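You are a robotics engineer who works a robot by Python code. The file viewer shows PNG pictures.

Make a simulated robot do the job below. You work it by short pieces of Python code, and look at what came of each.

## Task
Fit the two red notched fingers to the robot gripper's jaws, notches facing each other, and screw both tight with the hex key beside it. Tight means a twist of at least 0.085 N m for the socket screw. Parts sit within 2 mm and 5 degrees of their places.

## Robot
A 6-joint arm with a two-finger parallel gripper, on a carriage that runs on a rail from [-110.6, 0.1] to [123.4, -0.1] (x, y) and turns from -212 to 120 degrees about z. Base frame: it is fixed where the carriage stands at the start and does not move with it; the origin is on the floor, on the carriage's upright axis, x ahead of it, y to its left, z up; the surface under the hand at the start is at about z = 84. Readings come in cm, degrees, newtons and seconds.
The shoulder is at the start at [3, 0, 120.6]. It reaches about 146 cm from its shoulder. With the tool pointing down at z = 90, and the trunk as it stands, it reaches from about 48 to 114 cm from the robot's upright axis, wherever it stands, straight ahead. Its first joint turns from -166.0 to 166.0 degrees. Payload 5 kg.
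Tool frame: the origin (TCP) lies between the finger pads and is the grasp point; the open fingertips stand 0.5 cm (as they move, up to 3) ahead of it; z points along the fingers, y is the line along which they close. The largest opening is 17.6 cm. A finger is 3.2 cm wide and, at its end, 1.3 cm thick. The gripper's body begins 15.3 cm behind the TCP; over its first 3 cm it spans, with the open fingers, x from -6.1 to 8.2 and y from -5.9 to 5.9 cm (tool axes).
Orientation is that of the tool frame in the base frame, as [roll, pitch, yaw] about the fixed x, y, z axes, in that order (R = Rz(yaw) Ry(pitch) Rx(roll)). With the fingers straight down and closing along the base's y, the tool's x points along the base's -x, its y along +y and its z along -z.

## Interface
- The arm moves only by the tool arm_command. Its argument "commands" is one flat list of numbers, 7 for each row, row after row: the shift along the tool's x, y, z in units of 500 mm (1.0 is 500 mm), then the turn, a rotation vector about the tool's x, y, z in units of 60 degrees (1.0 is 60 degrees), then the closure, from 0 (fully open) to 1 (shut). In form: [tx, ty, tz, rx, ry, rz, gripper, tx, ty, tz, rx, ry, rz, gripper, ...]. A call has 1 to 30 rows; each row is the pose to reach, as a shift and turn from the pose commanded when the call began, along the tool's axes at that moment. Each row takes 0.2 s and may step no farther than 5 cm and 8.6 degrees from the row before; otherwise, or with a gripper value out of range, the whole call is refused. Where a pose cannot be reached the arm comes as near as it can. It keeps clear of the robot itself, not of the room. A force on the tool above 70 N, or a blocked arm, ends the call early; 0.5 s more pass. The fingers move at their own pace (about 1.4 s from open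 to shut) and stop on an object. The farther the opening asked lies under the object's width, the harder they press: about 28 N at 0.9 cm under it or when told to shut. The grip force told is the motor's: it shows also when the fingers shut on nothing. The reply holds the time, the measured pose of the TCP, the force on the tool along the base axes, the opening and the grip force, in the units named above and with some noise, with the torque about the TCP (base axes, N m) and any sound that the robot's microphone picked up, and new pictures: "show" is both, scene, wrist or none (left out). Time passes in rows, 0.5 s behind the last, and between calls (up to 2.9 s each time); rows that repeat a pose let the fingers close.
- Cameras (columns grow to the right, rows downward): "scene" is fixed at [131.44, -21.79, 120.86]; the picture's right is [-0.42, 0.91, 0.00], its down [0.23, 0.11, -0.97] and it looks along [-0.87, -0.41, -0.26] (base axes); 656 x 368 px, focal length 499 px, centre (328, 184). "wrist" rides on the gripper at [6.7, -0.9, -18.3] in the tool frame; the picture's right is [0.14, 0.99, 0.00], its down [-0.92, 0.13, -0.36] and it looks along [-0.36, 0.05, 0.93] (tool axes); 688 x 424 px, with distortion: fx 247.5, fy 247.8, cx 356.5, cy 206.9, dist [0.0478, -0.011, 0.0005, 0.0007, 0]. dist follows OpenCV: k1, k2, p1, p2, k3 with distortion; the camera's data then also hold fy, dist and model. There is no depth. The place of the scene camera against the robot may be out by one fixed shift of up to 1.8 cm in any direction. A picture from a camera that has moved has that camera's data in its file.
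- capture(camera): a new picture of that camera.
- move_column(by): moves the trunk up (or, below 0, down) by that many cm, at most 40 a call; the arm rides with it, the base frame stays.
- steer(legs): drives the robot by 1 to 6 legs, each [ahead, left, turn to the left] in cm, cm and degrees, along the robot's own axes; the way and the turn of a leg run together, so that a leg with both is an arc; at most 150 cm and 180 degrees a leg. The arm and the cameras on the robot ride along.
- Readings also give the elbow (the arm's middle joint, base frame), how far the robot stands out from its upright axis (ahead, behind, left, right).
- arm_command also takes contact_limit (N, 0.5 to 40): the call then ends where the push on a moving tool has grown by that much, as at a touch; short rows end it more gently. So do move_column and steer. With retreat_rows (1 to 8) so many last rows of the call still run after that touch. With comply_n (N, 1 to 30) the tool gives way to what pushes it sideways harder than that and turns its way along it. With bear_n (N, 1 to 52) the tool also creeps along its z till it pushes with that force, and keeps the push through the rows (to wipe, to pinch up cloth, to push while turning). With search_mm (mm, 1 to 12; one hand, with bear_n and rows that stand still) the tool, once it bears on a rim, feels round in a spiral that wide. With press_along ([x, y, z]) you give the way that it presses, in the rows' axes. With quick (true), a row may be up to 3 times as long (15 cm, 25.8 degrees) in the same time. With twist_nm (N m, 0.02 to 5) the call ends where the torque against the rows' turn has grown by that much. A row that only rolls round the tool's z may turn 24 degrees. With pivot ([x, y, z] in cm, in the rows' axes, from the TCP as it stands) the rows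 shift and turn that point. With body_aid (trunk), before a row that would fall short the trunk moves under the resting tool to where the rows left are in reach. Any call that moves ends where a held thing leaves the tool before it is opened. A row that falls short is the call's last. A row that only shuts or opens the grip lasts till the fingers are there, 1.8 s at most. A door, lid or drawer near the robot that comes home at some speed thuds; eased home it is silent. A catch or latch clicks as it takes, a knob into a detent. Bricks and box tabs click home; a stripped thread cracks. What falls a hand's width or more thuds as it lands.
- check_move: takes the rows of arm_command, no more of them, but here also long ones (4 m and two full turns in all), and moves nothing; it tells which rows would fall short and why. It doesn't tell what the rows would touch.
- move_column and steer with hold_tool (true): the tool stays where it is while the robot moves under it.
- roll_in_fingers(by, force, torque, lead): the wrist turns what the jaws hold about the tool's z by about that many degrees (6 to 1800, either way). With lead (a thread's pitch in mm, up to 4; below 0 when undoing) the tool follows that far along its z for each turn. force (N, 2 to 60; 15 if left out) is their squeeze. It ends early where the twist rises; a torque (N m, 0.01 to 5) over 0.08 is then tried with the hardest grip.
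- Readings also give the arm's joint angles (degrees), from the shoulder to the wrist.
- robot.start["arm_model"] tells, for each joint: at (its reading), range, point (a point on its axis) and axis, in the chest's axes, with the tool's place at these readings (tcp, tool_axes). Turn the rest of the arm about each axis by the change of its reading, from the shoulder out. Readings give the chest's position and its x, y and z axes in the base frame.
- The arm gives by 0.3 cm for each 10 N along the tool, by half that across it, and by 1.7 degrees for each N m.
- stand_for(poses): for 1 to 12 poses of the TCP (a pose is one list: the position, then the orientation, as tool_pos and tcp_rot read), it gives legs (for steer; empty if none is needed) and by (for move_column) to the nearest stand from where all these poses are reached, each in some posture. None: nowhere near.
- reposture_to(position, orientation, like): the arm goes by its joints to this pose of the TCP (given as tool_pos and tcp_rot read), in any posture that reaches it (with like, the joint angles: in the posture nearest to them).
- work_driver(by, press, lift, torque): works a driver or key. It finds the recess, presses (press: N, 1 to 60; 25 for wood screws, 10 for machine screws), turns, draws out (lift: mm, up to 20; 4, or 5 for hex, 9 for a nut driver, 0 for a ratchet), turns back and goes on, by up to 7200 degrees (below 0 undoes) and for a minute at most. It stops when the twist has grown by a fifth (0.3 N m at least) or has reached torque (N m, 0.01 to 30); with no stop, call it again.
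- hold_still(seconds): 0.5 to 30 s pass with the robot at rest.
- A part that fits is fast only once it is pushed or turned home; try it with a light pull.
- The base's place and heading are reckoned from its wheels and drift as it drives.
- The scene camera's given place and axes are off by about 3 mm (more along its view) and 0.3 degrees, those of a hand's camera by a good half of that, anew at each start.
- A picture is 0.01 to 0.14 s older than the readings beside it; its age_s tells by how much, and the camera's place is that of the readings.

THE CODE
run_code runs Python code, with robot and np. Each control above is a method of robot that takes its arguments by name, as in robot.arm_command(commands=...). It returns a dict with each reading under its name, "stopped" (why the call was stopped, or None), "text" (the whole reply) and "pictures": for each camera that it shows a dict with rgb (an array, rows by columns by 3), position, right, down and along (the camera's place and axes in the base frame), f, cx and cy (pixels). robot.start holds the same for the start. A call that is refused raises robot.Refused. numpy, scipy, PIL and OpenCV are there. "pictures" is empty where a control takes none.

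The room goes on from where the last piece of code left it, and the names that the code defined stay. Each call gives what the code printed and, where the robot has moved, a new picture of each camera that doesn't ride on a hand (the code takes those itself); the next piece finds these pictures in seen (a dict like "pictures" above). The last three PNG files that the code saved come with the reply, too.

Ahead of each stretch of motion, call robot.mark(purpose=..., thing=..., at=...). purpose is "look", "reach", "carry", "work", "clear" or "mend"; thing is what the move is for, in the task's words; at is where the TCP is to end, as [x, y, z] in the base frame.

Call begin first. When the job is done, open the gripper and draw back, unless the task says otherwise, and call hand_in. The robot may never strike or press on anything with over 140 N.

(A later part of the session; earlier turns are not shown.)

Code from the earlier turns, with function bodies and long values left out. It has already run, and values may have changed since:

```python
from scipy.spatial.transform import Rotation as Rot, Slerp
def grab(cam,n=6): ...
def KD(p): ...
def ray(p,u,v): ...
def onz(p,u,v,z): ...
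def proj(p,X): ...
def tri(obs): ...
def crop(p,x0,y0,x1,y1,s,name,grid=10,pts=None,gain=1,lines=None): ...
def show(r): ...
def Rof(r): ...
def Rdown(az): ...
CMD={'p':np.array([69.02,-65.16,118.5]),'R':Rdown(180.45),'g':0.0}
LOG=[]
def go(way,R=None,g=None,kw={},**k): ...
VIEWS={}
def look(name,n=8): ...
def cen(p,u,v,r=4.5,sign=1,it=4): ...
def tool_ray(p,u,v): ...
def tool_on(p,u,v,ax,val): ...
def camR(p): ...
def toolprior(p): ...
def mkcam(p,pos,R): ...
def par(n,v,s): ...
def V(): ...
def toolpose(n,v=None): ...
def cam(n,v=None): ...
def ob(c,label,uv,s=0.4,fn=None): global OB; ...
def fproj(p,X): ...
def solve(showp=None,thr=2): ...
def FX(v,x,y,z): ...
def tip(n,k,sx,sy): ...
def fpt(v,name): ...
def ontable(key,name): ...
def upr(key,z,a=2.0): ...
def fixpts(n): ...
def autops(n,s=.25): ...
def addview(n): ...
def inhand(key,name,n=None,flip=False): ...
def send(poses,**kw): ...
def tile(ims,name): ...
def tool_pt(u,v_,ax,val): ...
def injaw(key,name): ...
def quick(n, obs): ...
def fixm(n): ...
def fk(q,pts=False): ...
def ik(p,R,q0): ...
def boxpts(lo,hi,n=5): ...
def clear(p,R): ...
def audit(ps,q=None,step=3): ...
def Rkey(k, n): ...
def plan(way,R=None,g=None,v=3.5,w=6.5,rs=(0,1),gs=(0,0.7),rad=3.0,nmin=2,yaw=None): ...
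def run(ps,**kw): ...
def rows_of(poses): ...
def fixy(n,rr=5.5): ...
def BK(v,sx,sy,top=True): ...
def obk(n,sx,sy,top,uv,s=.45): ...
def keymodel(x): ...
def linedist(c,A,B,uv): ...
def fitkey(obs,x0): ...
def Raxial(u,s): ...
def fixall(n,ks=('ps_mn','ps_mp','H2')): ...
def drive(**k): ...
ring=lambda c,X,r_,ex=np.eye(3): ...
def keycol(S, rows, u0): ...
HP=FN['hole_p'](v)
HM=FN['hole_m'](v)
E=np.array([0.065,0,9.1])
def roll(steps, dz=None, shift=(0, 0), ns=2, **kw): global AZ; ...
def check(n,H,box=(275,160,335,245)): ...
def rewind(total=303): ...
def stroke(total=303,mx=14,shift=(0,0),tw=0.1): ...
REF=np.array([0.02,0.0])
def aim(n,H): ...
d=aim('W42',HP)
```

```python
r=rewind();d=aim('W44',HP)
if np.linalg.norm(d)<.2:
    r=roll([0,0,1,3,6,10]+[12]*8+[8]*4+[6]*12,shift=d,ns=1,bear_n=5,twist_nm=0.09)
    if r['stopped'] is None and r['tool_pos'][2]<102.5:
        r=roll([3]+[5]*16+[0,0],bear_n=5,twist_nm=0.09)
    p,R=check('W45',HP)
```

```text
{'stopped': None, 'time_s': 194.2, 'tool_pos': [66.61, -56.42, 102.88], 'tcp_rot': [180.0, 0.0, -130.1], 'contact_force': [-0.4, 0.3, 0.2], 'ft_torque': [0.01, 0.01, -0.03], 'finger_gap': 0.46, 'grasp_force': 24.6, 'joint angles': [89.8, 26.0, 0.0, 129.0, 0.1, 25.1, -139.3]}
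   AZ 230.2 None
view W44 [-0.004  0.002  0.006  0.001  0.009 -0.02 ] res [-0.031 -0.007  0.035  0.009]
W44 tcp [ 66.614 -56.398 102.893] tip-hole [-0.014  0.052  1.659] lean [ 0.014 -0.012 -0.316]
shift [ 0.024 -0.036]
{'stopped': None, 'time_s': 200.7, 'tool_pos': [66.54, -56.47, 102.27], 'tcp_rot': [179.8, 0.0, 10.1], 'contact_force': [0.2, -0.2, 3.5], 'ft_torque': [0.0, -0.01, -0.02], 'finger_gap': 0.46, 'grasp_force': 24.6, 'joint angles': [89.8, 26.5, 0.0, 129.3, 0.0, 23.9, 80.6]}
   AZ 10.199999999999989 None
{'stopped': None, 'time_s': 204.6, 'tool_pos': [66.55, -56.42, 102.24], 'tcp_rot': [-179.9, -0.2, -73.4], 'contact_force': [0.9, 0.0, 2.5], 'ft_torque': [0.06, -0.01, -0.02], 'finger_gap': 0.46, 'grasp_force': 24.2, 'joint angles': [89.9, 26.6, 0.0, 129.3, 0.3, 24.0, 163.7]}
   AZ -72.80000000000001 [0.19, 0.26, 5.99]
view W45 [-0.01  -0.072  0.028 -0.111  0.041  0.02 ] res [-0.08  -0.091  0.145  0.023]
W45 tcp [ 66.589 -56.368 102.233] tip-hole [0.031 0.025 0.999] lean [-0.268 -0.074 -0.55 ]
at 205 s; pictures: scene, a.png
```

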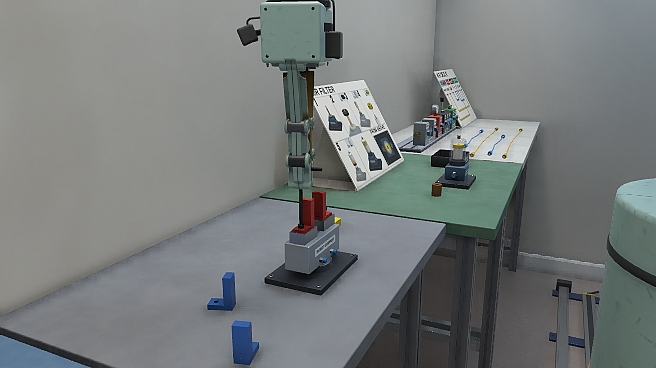

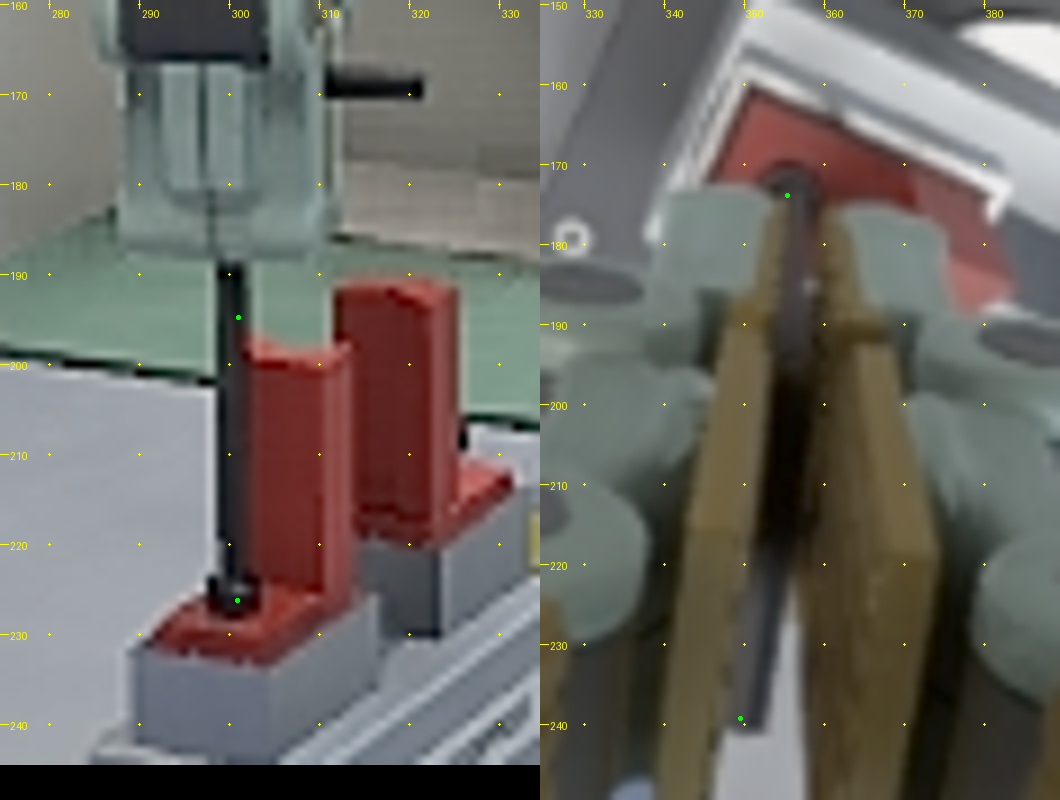

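```python
r=rewind();d=aim('W46',HP)
if np.linalg.norm(d)<.2:
    r=roll([0,0,1,3]+[5]*26,shift=d,ns=1,bear_n=5,twist_nm=0.09)
    if r['stopped'] is None and r['tool_pos'][2]<102.4 and r['ft_torque'][2]<0.05:
        r=roll([3]+[5.5]*29,bear_n=5,twist_nm=0.09)
    p,R=check('W47',HP)
```

```text
{'stopped': None, 'time_s': 209.3, 'tool_pos': [66.71, -56.5, 102.97], 'tcp_rot': [-179.9, 0.0, -130.1], 'contact_force': [0.7, -0.2, -0.7], 'ft_torque': [0.04, 0.06, -0.02], 'finger_gap': 0.46, 'grasp_force': 24.5, 'joint angles': [89.7, 26.0, 0.0, 129.0, 0.0, 25.1, -139.1]}
   AZ 230.2 None
view W46 [-0.005  0.001  0.019 -0.005  0.012  0.072] res [-0.007  0.127  0.012 -0.108]
W46 tcp [ 66.696 -56.415 102.925] tip-hole [0.061 0.025 1.691] lean [-0.046  0.034 -0.289]
shift [-0.029 -0.018]
{'stopped': None, 'time_s': 215.7, 'tool_pos': [66.68, -56.68, 102.28], 'tcp_rot': [-180.0, 0.5, 95.8], 'contact_force': [-1.5, 0.5, 5.2], 'ft_torque': [0.02, 0.02, -0.01], 'finger_gap': 0.46, 'grasp_force': 24.7, 'joint angles': [89.6, 26.6, 0.0, 129.3, -0.3, 23.7, -4.8]}
   AZ 96.19999999999999 None
{'stopped': 'stopped in row 13: the torque grew by the amount asked; the commanded pose is now the measured one', 'time_s': 218.9, 'tool_pos': [66.42, -56.59, 102.12], 'tcp_rot': [179.8, 0.0, 32.6], 'contact_force': [0.3, 0.8, 0.2], 'ft_torque': [0.01, -0.02, 0.03], 'finger_gap': 0.46, 'grasp_force': 24.8, 'joint angles': [89.8, 26.7, 0.0, 129.2, 0.0, 24.0, 58.0]}
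   AZ 33.39999999999999 None
   > stopped in row 13: the torque grew by the amount asked; the commanded pose is now the measured one
view W47 [-0.011  0.026  0.001  0.037  0.015  0.01 ] res [-0.042 -0.012  0.001  0.   ]
W47 tcp [ 66.513 -56.516 102.152] tip-hole [-0.009  0.001  0.917] lean [-0.101 -0.074 -0.804]
at 219 s; pictures: scene, a.png
```

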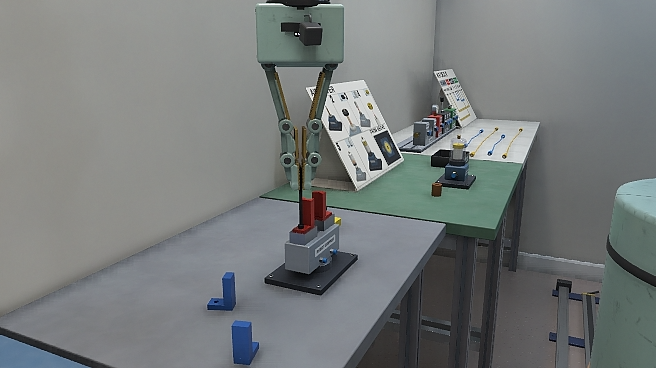

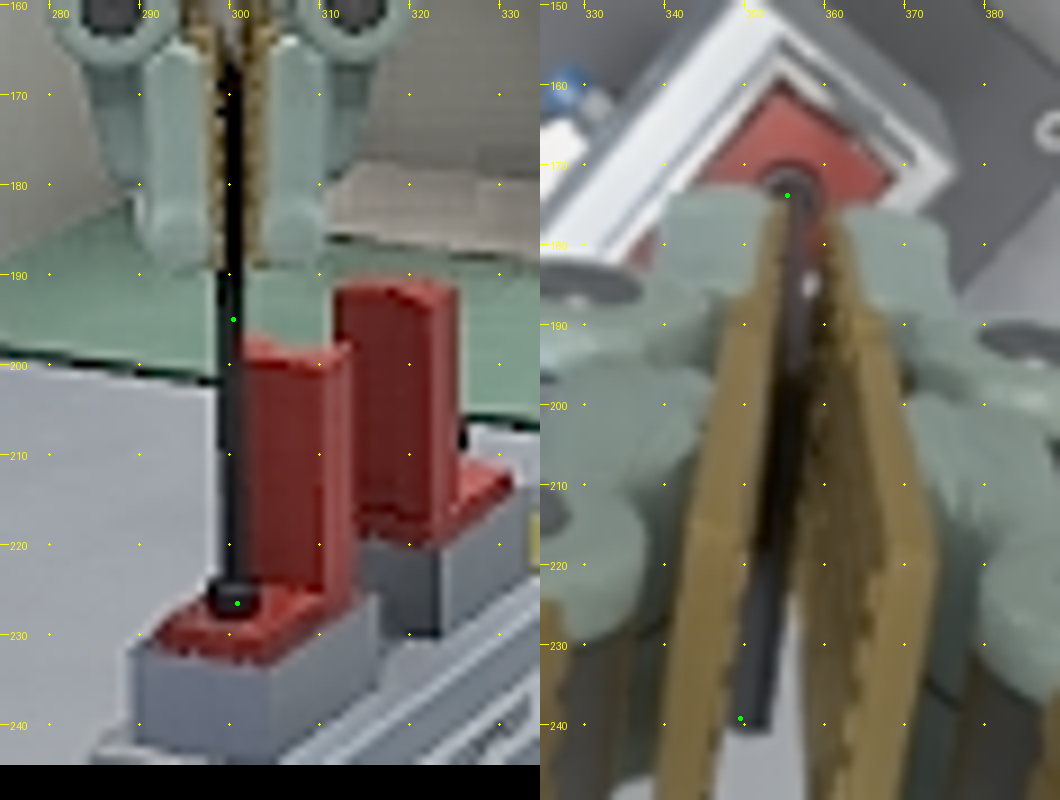

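```python
AZ=32.6
r=roll([0]+[1]*24,bear_n=5,twist_nm=0.14)
print(r['text'])
p,R=check('W48',HP)
```

```text
{'stopped': 'stopped in row 9: the torque grew by the amount asked; the commanded pose is now the measured one', 'time_s': 222.1, 'tool_pos': [66.44, -56.61, 102.12], 'tcp_rot': [-179.8, -0.1, 25.9], 'contact_force': [0.4, 0.7, 0.3], 'ft_torque': [-0.04, -0.01, 0.09], 'finger_gap': 0.53, 'grasp_force': 24.6, 'joint angles': [89.8, 26.8, 0.0, 128.9, 0.0, 24.7, 64.8]}
   AZ 25.800000000000004 None
   > stopped in row 9: the torque grew by the amount asked; the commanded pose is now the measured one
time_s: 222.1
tool_pos: [66.44, -56.61, 102.12]
tcp_rot: [-179.8, -0.1, 25.9]
contact_force: [0.4, 0.7, 0.3]
ft_torque: [-0.04, -0.01, 0.09]
finger_gap: 0.53
grasp_force: 24.6
joint angles: [89.8, 26.8, 0.0, 128.9, 0.0, 24.7, 64.8]
elbow: [66.41, -33.11, 176.5]
joints allow a turn about the tool's z of: [100.0, -230.0]
trunk travel left (down, up): [-17.3, 17.7]
robot x, y, heading: [62.73, -0.37, 0.5]
stands out: [83.6, 196.6, 33.0, 63.8]
chest position: [62.79, 0.05, 120.51]
chest axes: [[1.0, 0.0073, 0.0], [-0.0073, 1.0, -0.0001], [0.0, 0.0001, 1.0]]
stopped in row 9: the torque grew by the amount asked; the commanded pose is now the measured one
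view W48 [ 0.054 -0.011 -0.005 -0.018 -0.075 -0.021] res [ 0.06  -0.057]
W48 tcp [ 66.499 -56.494 102.126] tip-hole [-0.02   0.075  0.892] lean [ 0.272 -0.063 -0.009]
at 222 s; pictures: scene, a.png
```

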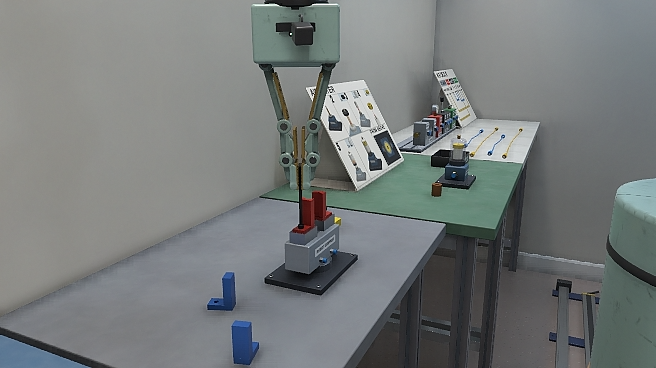

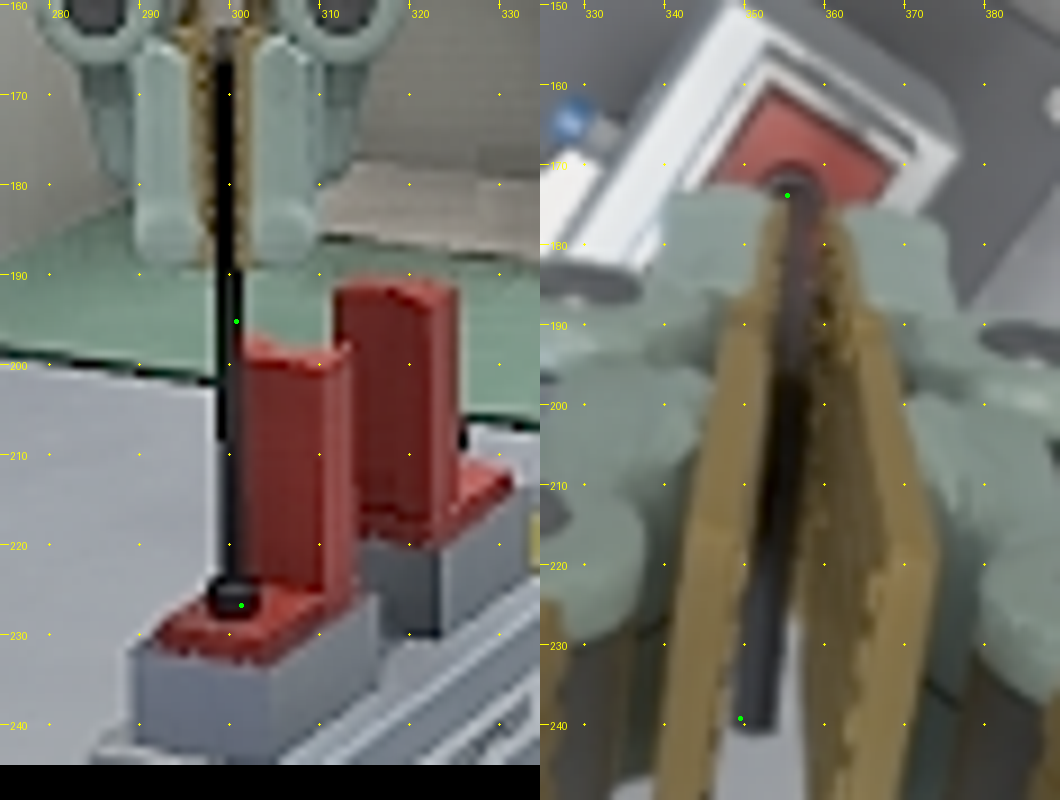

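```python
print('far head',onz(cam('W34'),283.6,182.2,93.93),onz(cam('W35'),281.2,166.7,93.93),onz(cam('W31'),538.5,59,93.93))
p,R=toolpose('W48');AZ=25.9
tip0=np.array([HP[0]-.02,HP[1]+.02,p[2]]);tip1=np.array([HM[0]+.06,HM[1],103.5])
robot.mark(purpose='carry',thing='hex key',at=list(tip1))
W_=[tip0,tip0+[0,0,.3],tip0+[0,0,1.2],tip0+[.1,0,3.3],tip0+[0,0,5.2],tip0+[-1.2,0,6.0],tip0+[-3,0,6.2],tip0+[-5.2,0,6.2],tip1+[1.2,0,4.7],tip1+[0,0,3.9],tip1+[-.1,0,2.4],tip1+[0,0,1.1],tip1+[0,0,.35],tip1]
rest=230.2-AZ-3.5
st=[-3.5,0,0]+[-12]+[-(rest-22)/9]*9+[-10];a=np.cumsum(st);rows=[]
for q,ai in zip(W_,a):
    d=Rdown(AZ).inv().apply(q-tip0)+E-Rot.from_euler('z',ai,degrees=True).apply(E);rows+=[float(x) for x in d/50]+[0,0,float(ai)/60,1.0]
r=robot.arm_command(commands=rows);AZ-=a[-1];CMD.update(p=np.array(r['tool_pos']),R=Rdown(AZ));LOG.append((dict(CMD),{k:v for k,v in r.items() if k!='pictures'}));show(r)
p,R=check('W49',HM,(285,150,345,245))
crop(VIEWS['W49'],340,158,372,190,24,'b.png',gain=1.6,grid=5,pts=list(ring(cam('W49'),np.array([HM[0],HM[1],93.93]),.5)),lines=[ring(cam('T'),E+[0,0,p[2]-9.1-93.93],.27)])
```

```text
far head [ 58.258 -56.48   93.93 ] [ 58.244 -56.467  93.93 ] [ 58.194 -56.517  93.93 ]
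Traceback (most recent call last):
  File "code75", line 11, in <module>
    r=robot.arm_command(commands=rows);AZ-=a[-1];CMD.update(p=np.array(r['tool_pos']),R=Rdown(AZ));LOG.append((dict(CMD),{k:v for k,v in r.items() if k!='pictures'}));show(r)
Refused: row 4 steps farther than a row can; nothing moved
at 222 s; pictures: scene
```

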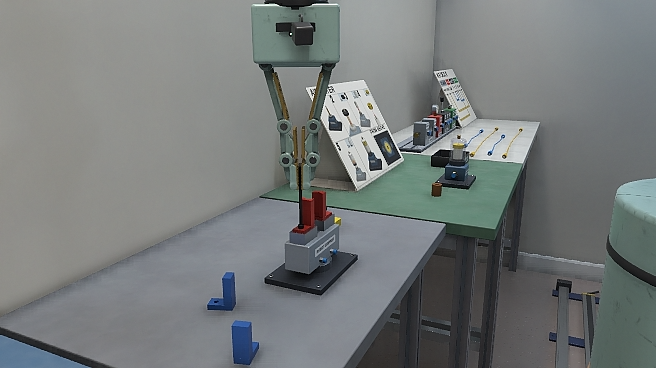

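```python
from scipy.interpolate import PchipInterpolator
Wp=np.array(W_[2:]);path=PchipInterpolator(np.arange(len(Wp)),Wp)(np.linspace(0,len(Wp)-1,26))[1:]
st=[-3.5,0,0]+[-rest/24.5]*24+[-rest/49];a=np.cumsum(st);rows=[]
for q,ai in zip(list(W_[:3])+list(path),a):
    d=Rdown(AZ).inv().apply(q-tip0)+E-Rot.from_euler('z',ai,degrees=True).apply(E);rows+=[float(x) for x in d/50]+[0,0,float(ai)/60,1.0]
r=robot.arm_command(commands=rows);AZ-=a[-1];CMD.update(p=np.array(r['tool_pos']),R=Rdown(AZ));LOG.append((dict(CMD),{k:v for k,v in r.items() if k!='pictures'}));show(r)
p,R=check('W49',HM,(285,150,345,245))
crop(VIEWS['W49'],340,158,372,190,24,'b.png',gain=1.6,grid=5,pts=list(ring(cam('W49'),np.array([HM[0],HM[1],93.93]),.5)),lines=[ring(cam('T'),E+[0,0,p[2]-9.1-93.93],.27)])
```

```text
{'stopped': None, 'time_s': 228.1, 'tool_pos': [58.32, -56.46, 103.73], 'tcp_rot': [179.8, 0.2, -129.9], 'contact_force': [0.2, 0.9, 0.4], 'ft_torque': [-0.06, 0.02, 0.03], 'finger_gap': 0.45, 'grasp_force': 25.0, 'joint angles': [98.1, 25.8, 0.0, 128.0, -0.2, 26.5, -147.6]}
view W49 [-0.051  0.033 -0.017  0.056  0.096 -0.068] res [ 0.031 -0.102  0.066  0.085]
W49 tcp [ 58.318 -56.447 103.582] tip-hole [0.054 0.031 2.348] lean [ 0.238  0.153 -0.135]
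at 228 s; pictures: scene, a.png, b.png
```

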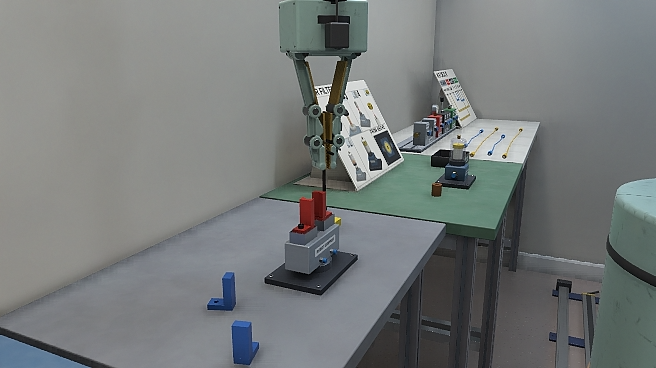

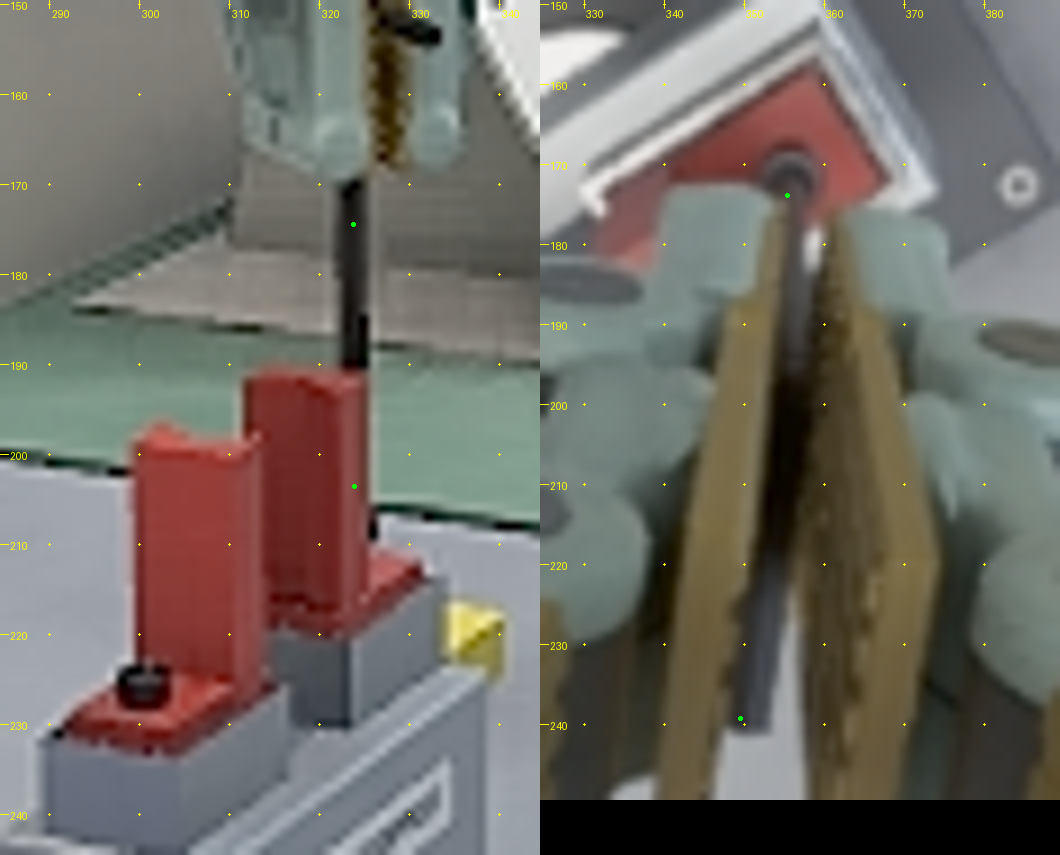

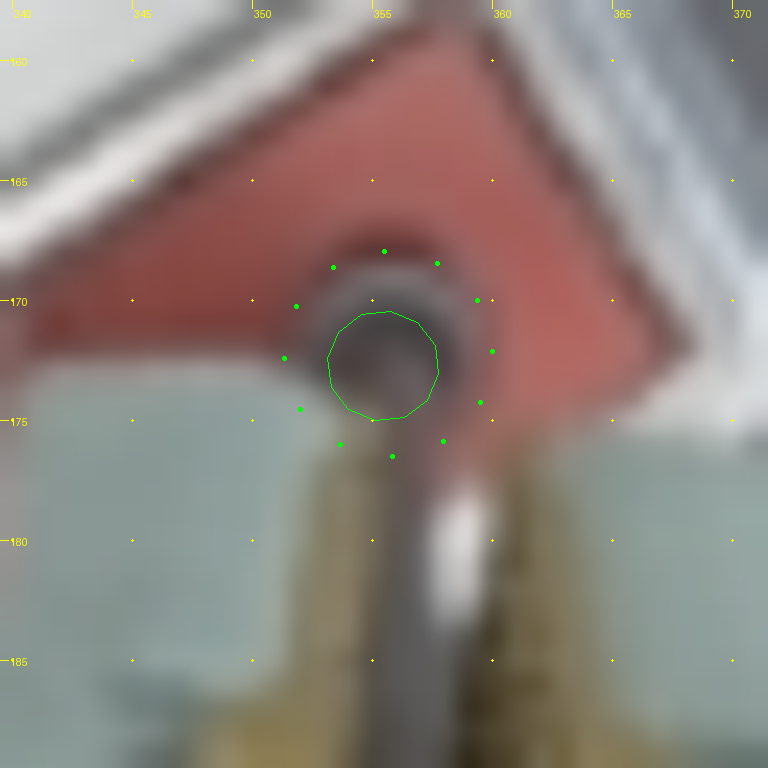

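```python
robot.mark(purpose='work',thing='second socket screw, with the hex key',at=[58.2,-56.49,102.15])
r=roll([0,0,3]+[6]*11+[12]+[18]*12+[6,0,0],shift=(-.01,-.01),ns=1,bear_n=5,twist_nm=0.1)
p,R=check('W50',HM,(285,150,345,245))
```

```text
{'stopped': None, 'time_s': 235.7, 'tool_pos': [58.2, -56.39, 102.96], 'tcp_rot': [179.7, 0.2, -73.4], 'contact_force': [-0.7, -0.4, 6.0], 'ft_torque': [0.0, 0.2, 0.03], 'finger_gap': 0.45, 'grasp_force': 24.3, 'joint angles': [98.0, 26.4, 0.0, 128.3, -0.9, 25.3, 156.6]}
   AZ -72.80000000000007 [-1.02, -0.6, 5.18]
view W50 [-0.003 -0.06   0.006 -0.091  0.006 -0.111] res [ 0.036 -0.151  0.006  0.088]
W50 tcp [ 58.256 -56.414 102.881] tip-hole [0.022 0.008 1.647] lean [-0.04   0.348 -0.683]
at 236 s; pictures: scene, a.png
```

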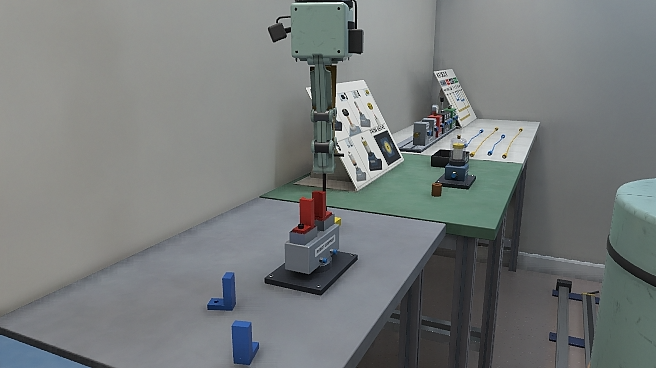

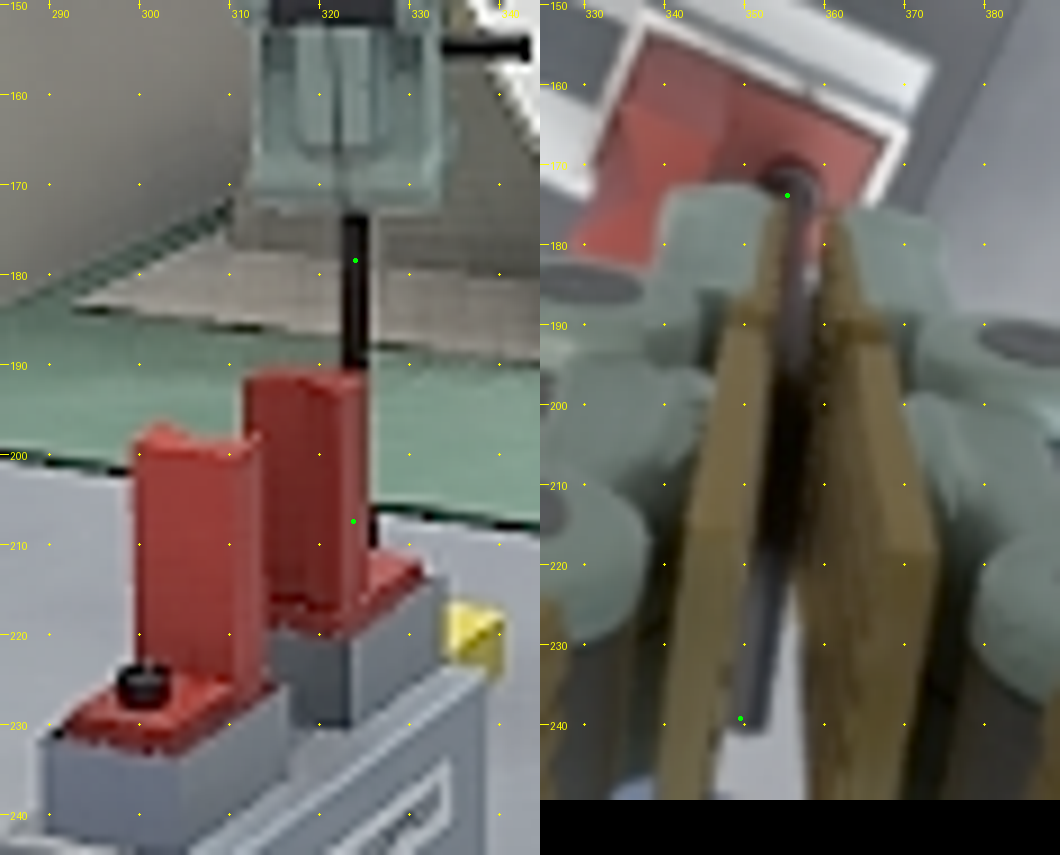

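```python
for n in('W49','W50'): print(VIEWS[n]['S']['rgb'][203:214,326,1].astype(int))
r=roll([0]+[-5]*12,shift=(-.04,-.01),ns=1,bear_n=5,twist_nm=0.1)
if r['tool_pos'][2]<102.78:
    r=roll([4,10,14,14,14,8,3,0,0],bear_n=5,twist_nm=0.1)
p,R=check('W51',HM,(285,150,345,245))
```

```text
[135 135 130  27  20   0   0  77  95  63  69]
[135 138 126   7  15   0   0   0  91  65  69]
{'stopped': None, 'time_s': 238.7, 'tool_pos': [58.13, -56.59, 102.71], 'tcp_rot': [-180.0, 0.2, -13.2], 'contact_force': [0.7, -0.3, -0.5], 'ft_torque': [-0.06, -0.01, -0.01], 'finger_gap': 0.45, 'grasp_force': 25.2, 'joint angles': [98.1, 26.5, 0.0, 128.4, -0.5, 25.1, 96.0]}
   AZ -12.800000000000068 None
{'stopped': None, 'time_s': 240.8, 'tool_pos': [58.28, -56.37, 102.58], 'tcp_rot': [179.7, 0.2, -80.0], 'contact_force': [-0.5, 0.0, 3.9], 'ft_torque': [0.04, 0.02, -0.02], 'finger_gap': 0.45, 'grasp_force': 24.6, 'joint angles': [98.1, 26.6, 0.0, 128.4, -0.5, 25.2, 162.8]}
   AZ -79.80000000000007 [0.05, -0.59, 4.6]
view W51 [-0.033 -0.056 -0.003 -0.079  0.053 -0.051] res [ 0.036 -0.058  0.038 -0.002]
W51 tcp [ 58.249 -56.39  102.547] tip-hole [0.019 0.054 1.313] lean [ 0.114  0.275 -0.301]
at 241 s; pictures: scene, a.png
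```

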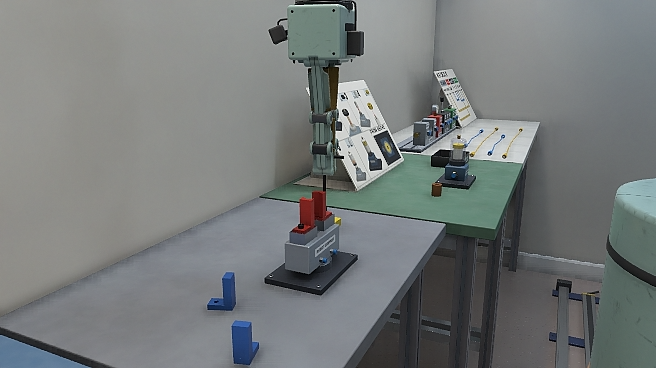

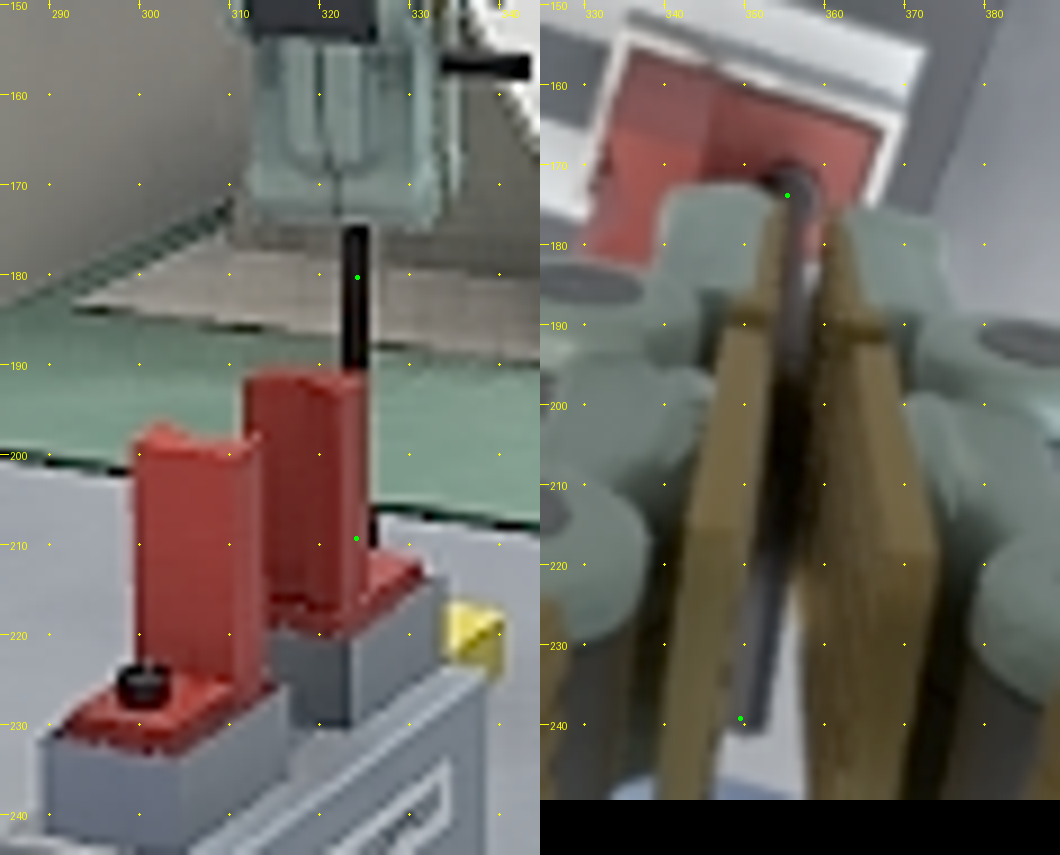

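```python
REF=np.array([0.02,0.02]);BOX=(285,150,345,245)
def aim(n,H):
    p,R=check(n,H,BOX);d=REF-(p+R.apply(E)-H)[:2];d=d*0.7 if np.linalg.norm(d)<.12 else d*.9;print('shift',d);return d
zlast=p[2]
for i in range(2):
    r=rewind();d=aim(f'W52{i}',HM)
    if np.linalg.norm(d)>.2: break
    r=stroke(shift=d,mx=18);p,R=check(f'W53{i}',HM,BOX)
    if r['stopped'] or p[2]>zlast+.05: break
    zlast=p[2]
```

```text
{'stopped': None, 'time_s': 245.4, 'tool_pos': [58.22, -56.47, 103.12], 'tcp_rot': [179.7, -0.1, -137.3], 'contact_force': [0.0, -0.8, -0.5], 'ft_torque': [-0.02, 0.0, 0.05], 'finger_gap': 0.45, 'grasp_force': 24.4, 'joint angles': [98.1, 26.1, 0.0, 128.2, -0.4, 25.9, -140.0]}
   AZ 223.19999999999993 None
view W520 [-0.004  0.02   0.009  0.027 -0.001 -0.042] res [-0.065 -0.011  0.085  0.033]
W520 tcp [ 58.252 -56.439 103.12 ] tip-hole [-0.025  0.036  1.886] lean [ 0.185  0.202 -0.53 ]
shift [ 0.032 -0.011]
{'stopped': None, 'time_s': 252.1, 'tool_pos': [58.24, -56.52, 102.47], 'tcp_rot': [179.6, -0.3, -80.6], 'contact_force': [-1.0, -0.9, 6.2], 'ft_torque': [-0.16, 0.06, -0.01], 'finger_gap': 0.45, 'grasp_force': 24.7, 'joint angles': [98.0, 26.5, 0.0, 128.9, -0.7, 24.3, 163.6]}
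   AZ -79.80000000000007 [-0.9, -0.58, 5.14]
view W530 [-0.083 -0.014  0.027 -0.03   0.113 -0.055] res [-0.054 -0.046  0.186  0.081]
W530 tcp [ 58.272 -56.348 102.466] tip-hole [0.018 0.022 1.232] lean [-0.355  0.42  -0.828]
{'stopped': None, 'time_s': 256.7, 'tool_pos': [58.24, -56.45, 103.09], 'tcp_rot': [179.9, 0.2, -137.4], 'contact_force': [0.7, -0.4, 0.0], 'ft_torque': [-0.06, -0.05, 0.01], 'finger_gap': 0.45, 'grasp_force': 25.1, 'joint angles': [98.2, 26.3, 0.0, 128.1, 0.0, 25.9, -140.3]}
   AZ 223.19999999999993 None
view W521 [-0.02  -0.025  0.013 -0.041  0.013  0.045] res [-0.007  0.103  0.006 -0.132]
W521 tcp [ 58.256 -56.405 103.034] tip-hole [0.009 0.073 1.799] lean [ 0.204  0.01  -0.604]
shift [ 0.008 -0.037]
{'stopped': None, 'time_s': 263.3, 'tool_pos': [58.17, -56.54, 102.54], 'tcp_rot': [179.6, 0.4, -80.5], 'contact_force': [0.3, 1.1, 3.5], 'ft_torque': [0.07, -0.02, 0.01], 'finger_gap': 0.45, 'grasp_force': 25.2, 'joint angles': [97.9, 26.8, 0.0, 128.3, -1.1, 25.1, 164.1]}
   AZ -79.80000000000007 [-0.75, 0.03, 4.15]
view W531 [ 0.027 -0.022 -0.026 -0.022 -0.031  0.041] res [ 0.067  0.047 -0.102 -0.107]
W531 tcp [ 58.217 -56.497 102.452] tip-hole [-0.038 -0.021  1.217] lean [ 0.317  0.433 -0.668]
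at 263 s; pictures: scene, a.png
```

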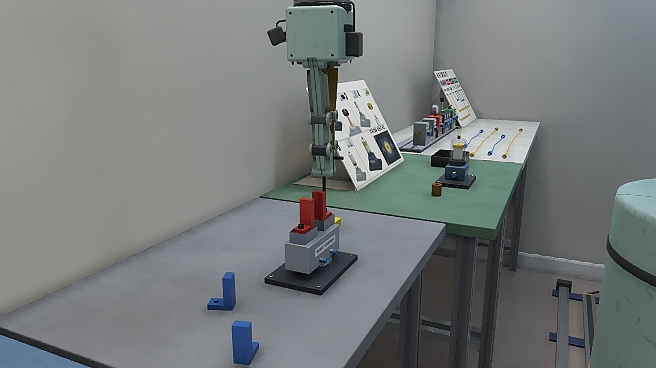

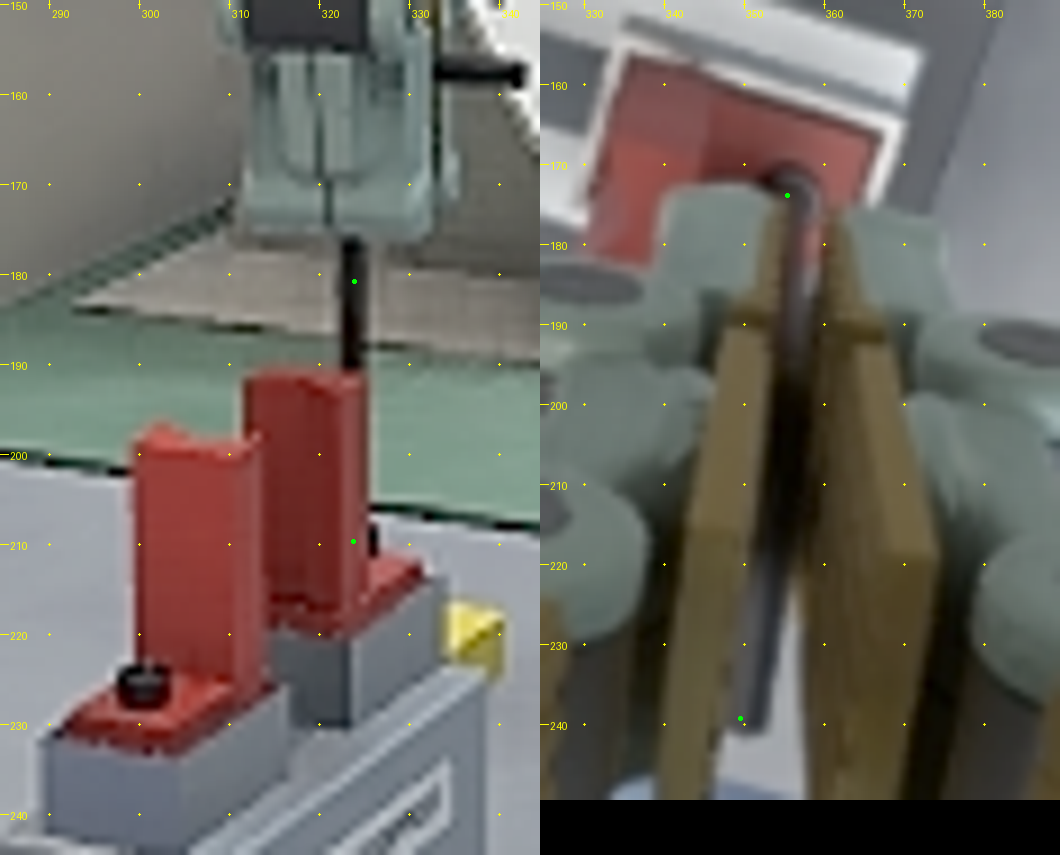

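```python
r=rewind();d=aim('W54',HM)
if np.linalg.norm(d)<.2:
    r=stroke(shift=d,mx=16);p,R=check('W55',HM,BOX)
    if r['stopped'] is None and p[2]<102.45:
        r=rewind();d=aim('W56',HM)
        if np.linalg.norm(d)<.2:
            r=roll([0,0,1,3,6,10]+[12]*8+[8]*4+[6]*12,shift=d,ns=1,bear_n=5,twist_nm=0.09)
            if r['stopped'] is None and r['tool_pos'][2]<102.5 and r['ft_torque'][2]<.06:
                r=roll([3]+[6.15]*13+[0,0],bear_n=5,twist_nm=0.09)
            p,R=check('W57',HM,BOX)
```

```text
{'stopped': None, 'time_s': 267.9, 'tool_pos': [58.14, -56.38, 102.91], 'tcp_rot': [-180.0, 0.2, -137.2], 'contact_force': [0.3, -0.4, 0.4], 'ft_torque': [0.0, -0.05, 0.01], 'finger_gap': 0.45, 'grasp_force': 25.1, 'joint angles': [98.2, 26.3, 0.0, 128.1, 0.1, 25.8, -140.8]}
   AZ 223.19999999999993 None
view W54 [ 0.001 -0.021 -0.016 -0.025  0.015 -0.022] res [ 0.029 -0.083 -0.049  0.045]
W54 tcp [ 58.2   -56.482 102.891] tip-hole [-0.039 -0.016  1.657] lean [ 0.128 -0.034 -0.419]
shift [0.042 0.025]
{'stopped': None, 'time_s': 274.4, 'tool_pos': [58.27, -56.5, 102.23], 'tcp_rot': [179.6, 0.4, -80.5], 'contact_force': [-0.5, 0.0, 7.5], 'ft_torque': [-0.04, 0.01, 0.02], 'finger_gap': 0.45, 'grasp_force': 25.0, 'joint angles': [97.9, 26.9, 0.0, 128.3, -0.9, 25.0, 163.8]}
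   AZ -79.80000000000007 [-1.12, -0.17, 3.78]
view W55 [-0.013 -0.011  0.013 -0.02   0.021 -0.116] res [ 0.003 -0.144  0.023  0.151]
W55 tcp [ 58.294 -56.465 102.258] tip-hole [ 0.039 -0.     1.023] lean [ 0.243  0.43  -0.815]
{'stopped': None, 'time_s': 279.0, 'tool_pos': [58.18, -56.53, 102.81], 'tcp_rot': [179.7, 0.0, -137.0], 'contact_force': [0.3, -0.2, 0.0], 'ft_torque': [0.02, 0.0, -0.01], 'finger_gap': 0.45, 'grasp_force': 24.9, 'joint angles': [98.0, 26.4, 0.0, 128.2, -0.5, 25.5, -140.0]}
   AZ 223.19999999999993 None
view W56 [ 0.005  0.031 -0.019  0.052  0.014 -0.015] res [ 0.061 -0.08  -0.033  0.101]
W56 tcp [ 58.318 -56.515 102.834] tip-hole [ 0.039 -0.025  1.6  ] lean [ 0.278  0.213 -0.273]
shift [-0.013  0.032]
{'stopped': None, 'time_s': 285.5, 'tool_pos': [58.15, -56.54, 102.31], 'tcp_rot': [-179.5, -0.2, 2.7], 'contact_force': [-0.1, -0.5, 6.3], 'ft_torque': [0.04, -0.04, -0.01], 'finger_gap': 0.45, 'grasp_force': 25.1, 'joint angles': [98.3, 27.1, 0.0, 128.1, 0.2, 25.4, 79.3]}
   AZ 3.199999999999932 None
{'stopped': None, 'time_s': 288.8, 'tool_pos': [58.15, -56.66, 102.17], 'tcp_rot': [-180.0, 0.4, -80.4], 'contact_force': [-0.5, 0.4, 3.1], 'ft_torque': [-0.07, -0.06, 0.02], 'finger_gap': 0.45, 'grasp_force': 25.0, 'joint angles': [98.1, 27.0, 0.0, 128.3, -0.5, 25.0, 163.1]}
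   AZ -79.75000000000009 [-0.68, -0.49, 4.89]
view W57 [ 0.031 -0.014  0.014 -0.025 -0.051 -0.033] res [-0.051 -0.068  0.016  0.048]
W57 tcp [ 58.194 -56.466 102.155] tip-hole [-0.01   0.017  0.92 ] lean [ 0.362  0.109 -0.664]
at 289 s; pictures: scene, a.png
```

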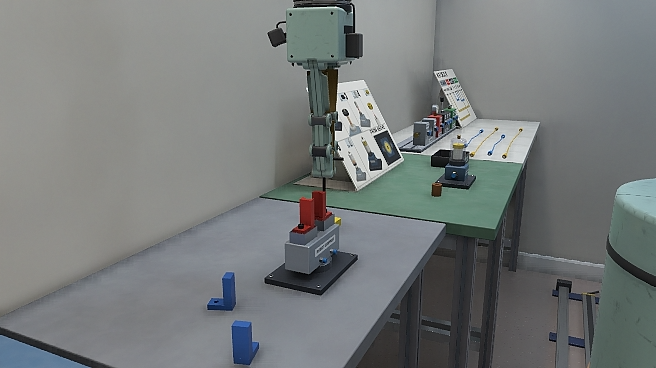

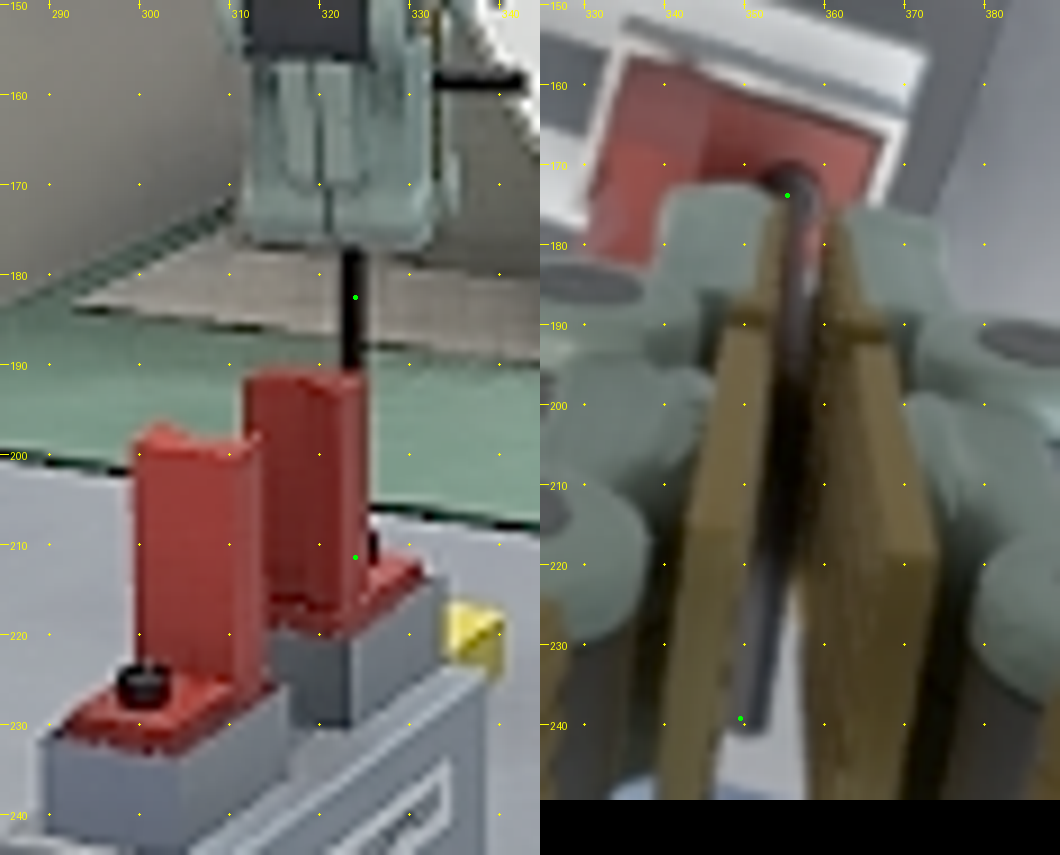

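```python
r=rewind();d=aim('W58',HM)
if np.linalg.norm(d)<.2:
    r=roll([0,0,1,3]+[5]*26,shift=d,ns=1,bear_n=5,twist_nm=0.09)
    if r['stopped'] is None and r['tool_pos'][2]<102.35 and r['ft_torque'][2]<0.05:
        r=roll([3]+[5.5]*29,bear_n=5,twist_nm=0.09)
    p,R=check('W59',HM,BOX)
```

```text
{'stopped': None, 'time_s': 293.4, 'tool_pos': [58.21, -56.55, 102.71], 'tcp_rot': [179.6, 0.2, -137.3], 'contact_force': [-0.1, 0.0, -1.0], 'ft_torque': [-0.01, -0.03, 0.03], 'finger_gap': 0.45, 'grasp_force': 25.2, 'joint angles': [98.0, 26.5, 0.0, 128.2, -0.1, 25.5, -140.2]}
   AZ 223.24999999999991 None
view W58 [-0.002 -0.019  0.039 -0.041 -0.036 -0.04 ] res [-0.177  0.086  0.148 -0.079]
W58 tcp [ 58.316 -56.501 102.71 ] tip-hole [ 0.061 -0.006  1.476] lean [ 0.309  0.059 -0.689]
shift [-0.029  0.018]
{'stopped': None, 'time_s': 299.9, 'tool_pos': [58.28, -56.64, 102.2], 'tcp_rot': [-179.7, -0.7, 88.9], 'contact_force': [0.4, 0.8, 5.9], 'ft_torque': [0.05, 0.01, -0.02], 'finger_gap': 0.45, 'grasp_force': 24.8, 'joint angles': [98.0, 27.2, 0.0, 127.9, -0.6, 25.5, -5.8]}
   AZ 89.24999999999991 None
{'stopped': None, 'time_s': 306.3, 'tool_pos': [58.19, -56.47, 102.17], 'tcp_rot': [-179.9, 0.1, -73.7], 'contact_force': [-0.6, -0.2, 3.7], 'ft_torque': [0.09, 0.01, 0.05], 'finger_gap': 0.45, 'grasp_force': 24.3, 'joint angles': [98.2, 27.0, 0.0, 128.6, -0.1, 24.5, 156.0]}
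   AZ -73.25000000000009 None
view W59 [-0.07  -0.092  0.01  -0.132  0.099 -0.028] res [-0.005 -0.03   0.162 -0.04 ]
W59 tcp [ 58.184 -56.422 102.154] tip-hole [-0.007 -0.     0.92 ] lean [-0.036  0.07  -0.487]
at 306 s; pictures: scene, a.png
```

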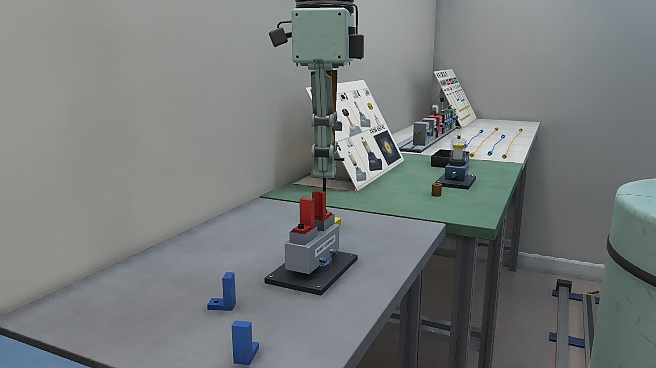

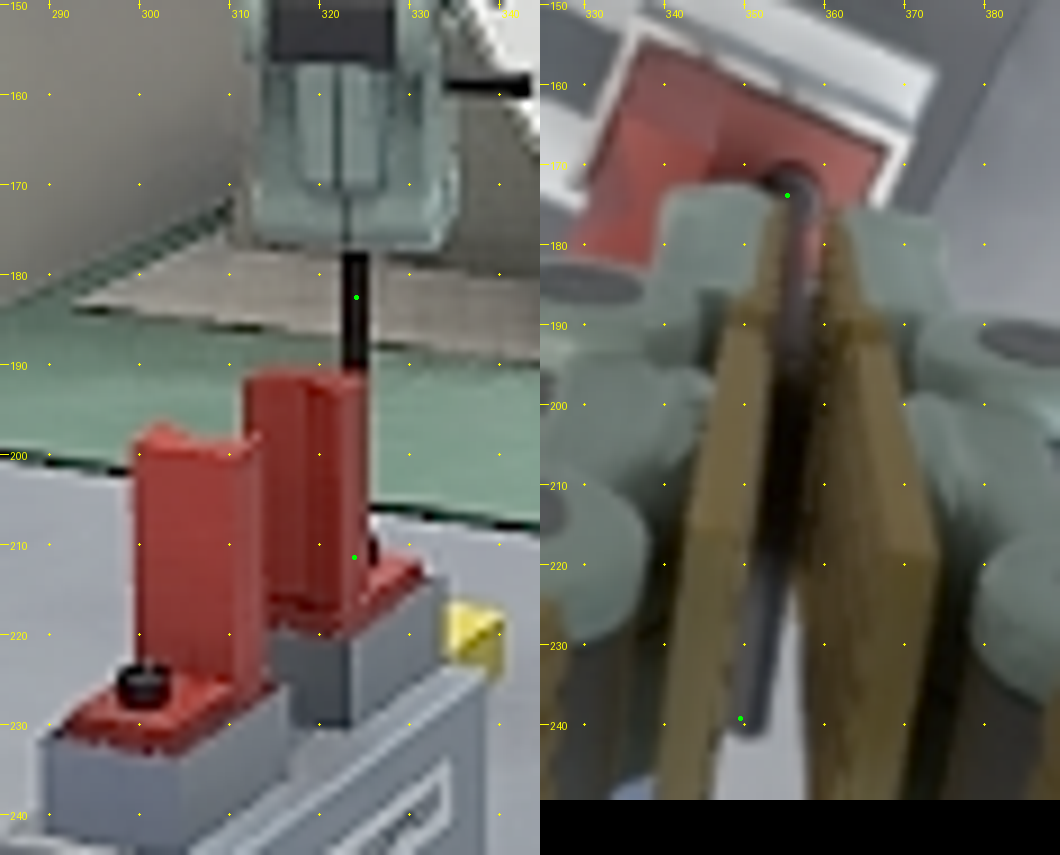

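```python
for n in('W49','W51','W530','W531','W55','W57','W59'): print(n,VIEWS[n]['S']['rgb'][203:215,326,1].astype(int),VIEWS[n]['S']['rgb'][203:215,326,0].astype(int))
r=rewind(183);d=aim('W60',HM)
if np.linalg.norm(d)<.2:
    r=roll([0,0,1,3]+[4.5]*26,shift=d,ns=1,bear_n=5,twist_nm=0.09)
    p,R=check('W61',HM,BOX)
```

```text
W49 [135 135 130  27  20   0   0  77  95  63  69  77] [130 133 133  39  37   4   0 110 151 138 150 153]
W51 [135 138 126   9  16   0   0   0  90  65  68  77] [130 135 130  20  33   5   7  12 148 140 148 152]
W530 [136 138 126   0  87   7   0   0  39  65  71  74] [130 135 129  10 103  25   3  12  97 141 151 148]
W531 [134 138 125   0 165  22   0   0   0  69  73  74] [129 135 129   6 180  39   0  10  22 139 151 148]
W55 [135 138 126   0 197  85   0   0   0  32  80  77] [130 136 129   6 212 103  15  12  22 100 158 153]
W57 [135 137 126   0 195 137   5   0   0   0  86  77] [130 135 129   5 209 153  25   6  22  46 161 153]
W59 [136 138 125   0 192 179  65   0   0   0  57  85] [130 135 128   4 205 193  83  19  21  31 131 160]
{'stopped': None, 'time_s': 309.6, 'tool_pos': [58.19, -56.46, 102.67], 'tcp_rot': [179.9, -0.4, 109.3], 'contact_force': [-0.2, -0.4, -0.6], 'ft_torque': [-0.01, 0.0, -0.01], 'finger_gap': 0.45, 'grasp_force': 24.7, 'joint angles': [98.1, 26.7, 0.0, 128.0, -0.1, 25.7, -26.9]}
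   AZ 109.74999999999991 None
view W60 [ 0.018 -0.037  0.037 -0.041 -0.059 -0.015] res [ 0.126  0.108 -0.121 -0.021]
W60 tcp [ 58.219 -56.531 102.691] tip-hole [0.005 0.068 1.457] lean [ 0.303 -0.032 -0.521]
shift [ 0.011 -0.034]
{'stopped': 'stopped in row 8: the torque grew by the amount asked; the commanded pose is now the measured one', 'time_s': 311.8, 'tool_pos': [58.12, -56.66, 102.09], 'tcp_rot': [-179.6, 0.1, 91.4], 'contact_force': [-0.5, -0.7, 1.2], 'ft_torque': [-0.04, 0.05, 0.02], 'finger_gap': 0.45, 'grasp_force': 25.0, 'joint angles': [97.9, 26.9, 0.0, 128.6, -0.9, 24.3, -8.0]}
   AZ 90.84999999999991 None
   > stopped in row 8: the torque grew by the amount asked; the commanded pose is now the measured one
view W61 [ 0.048  0.017 -0.007  0.021 -0.059  0.054] res [ 0.001 -0.101  0.073  0.082]
W61 tcp [ 58.233 -56.586 102.119] tip-hole [-0.026 -0.044  0.885] lean [-0.073  0.377  0.557]
at 312 s; pictures: scene, a.png
```

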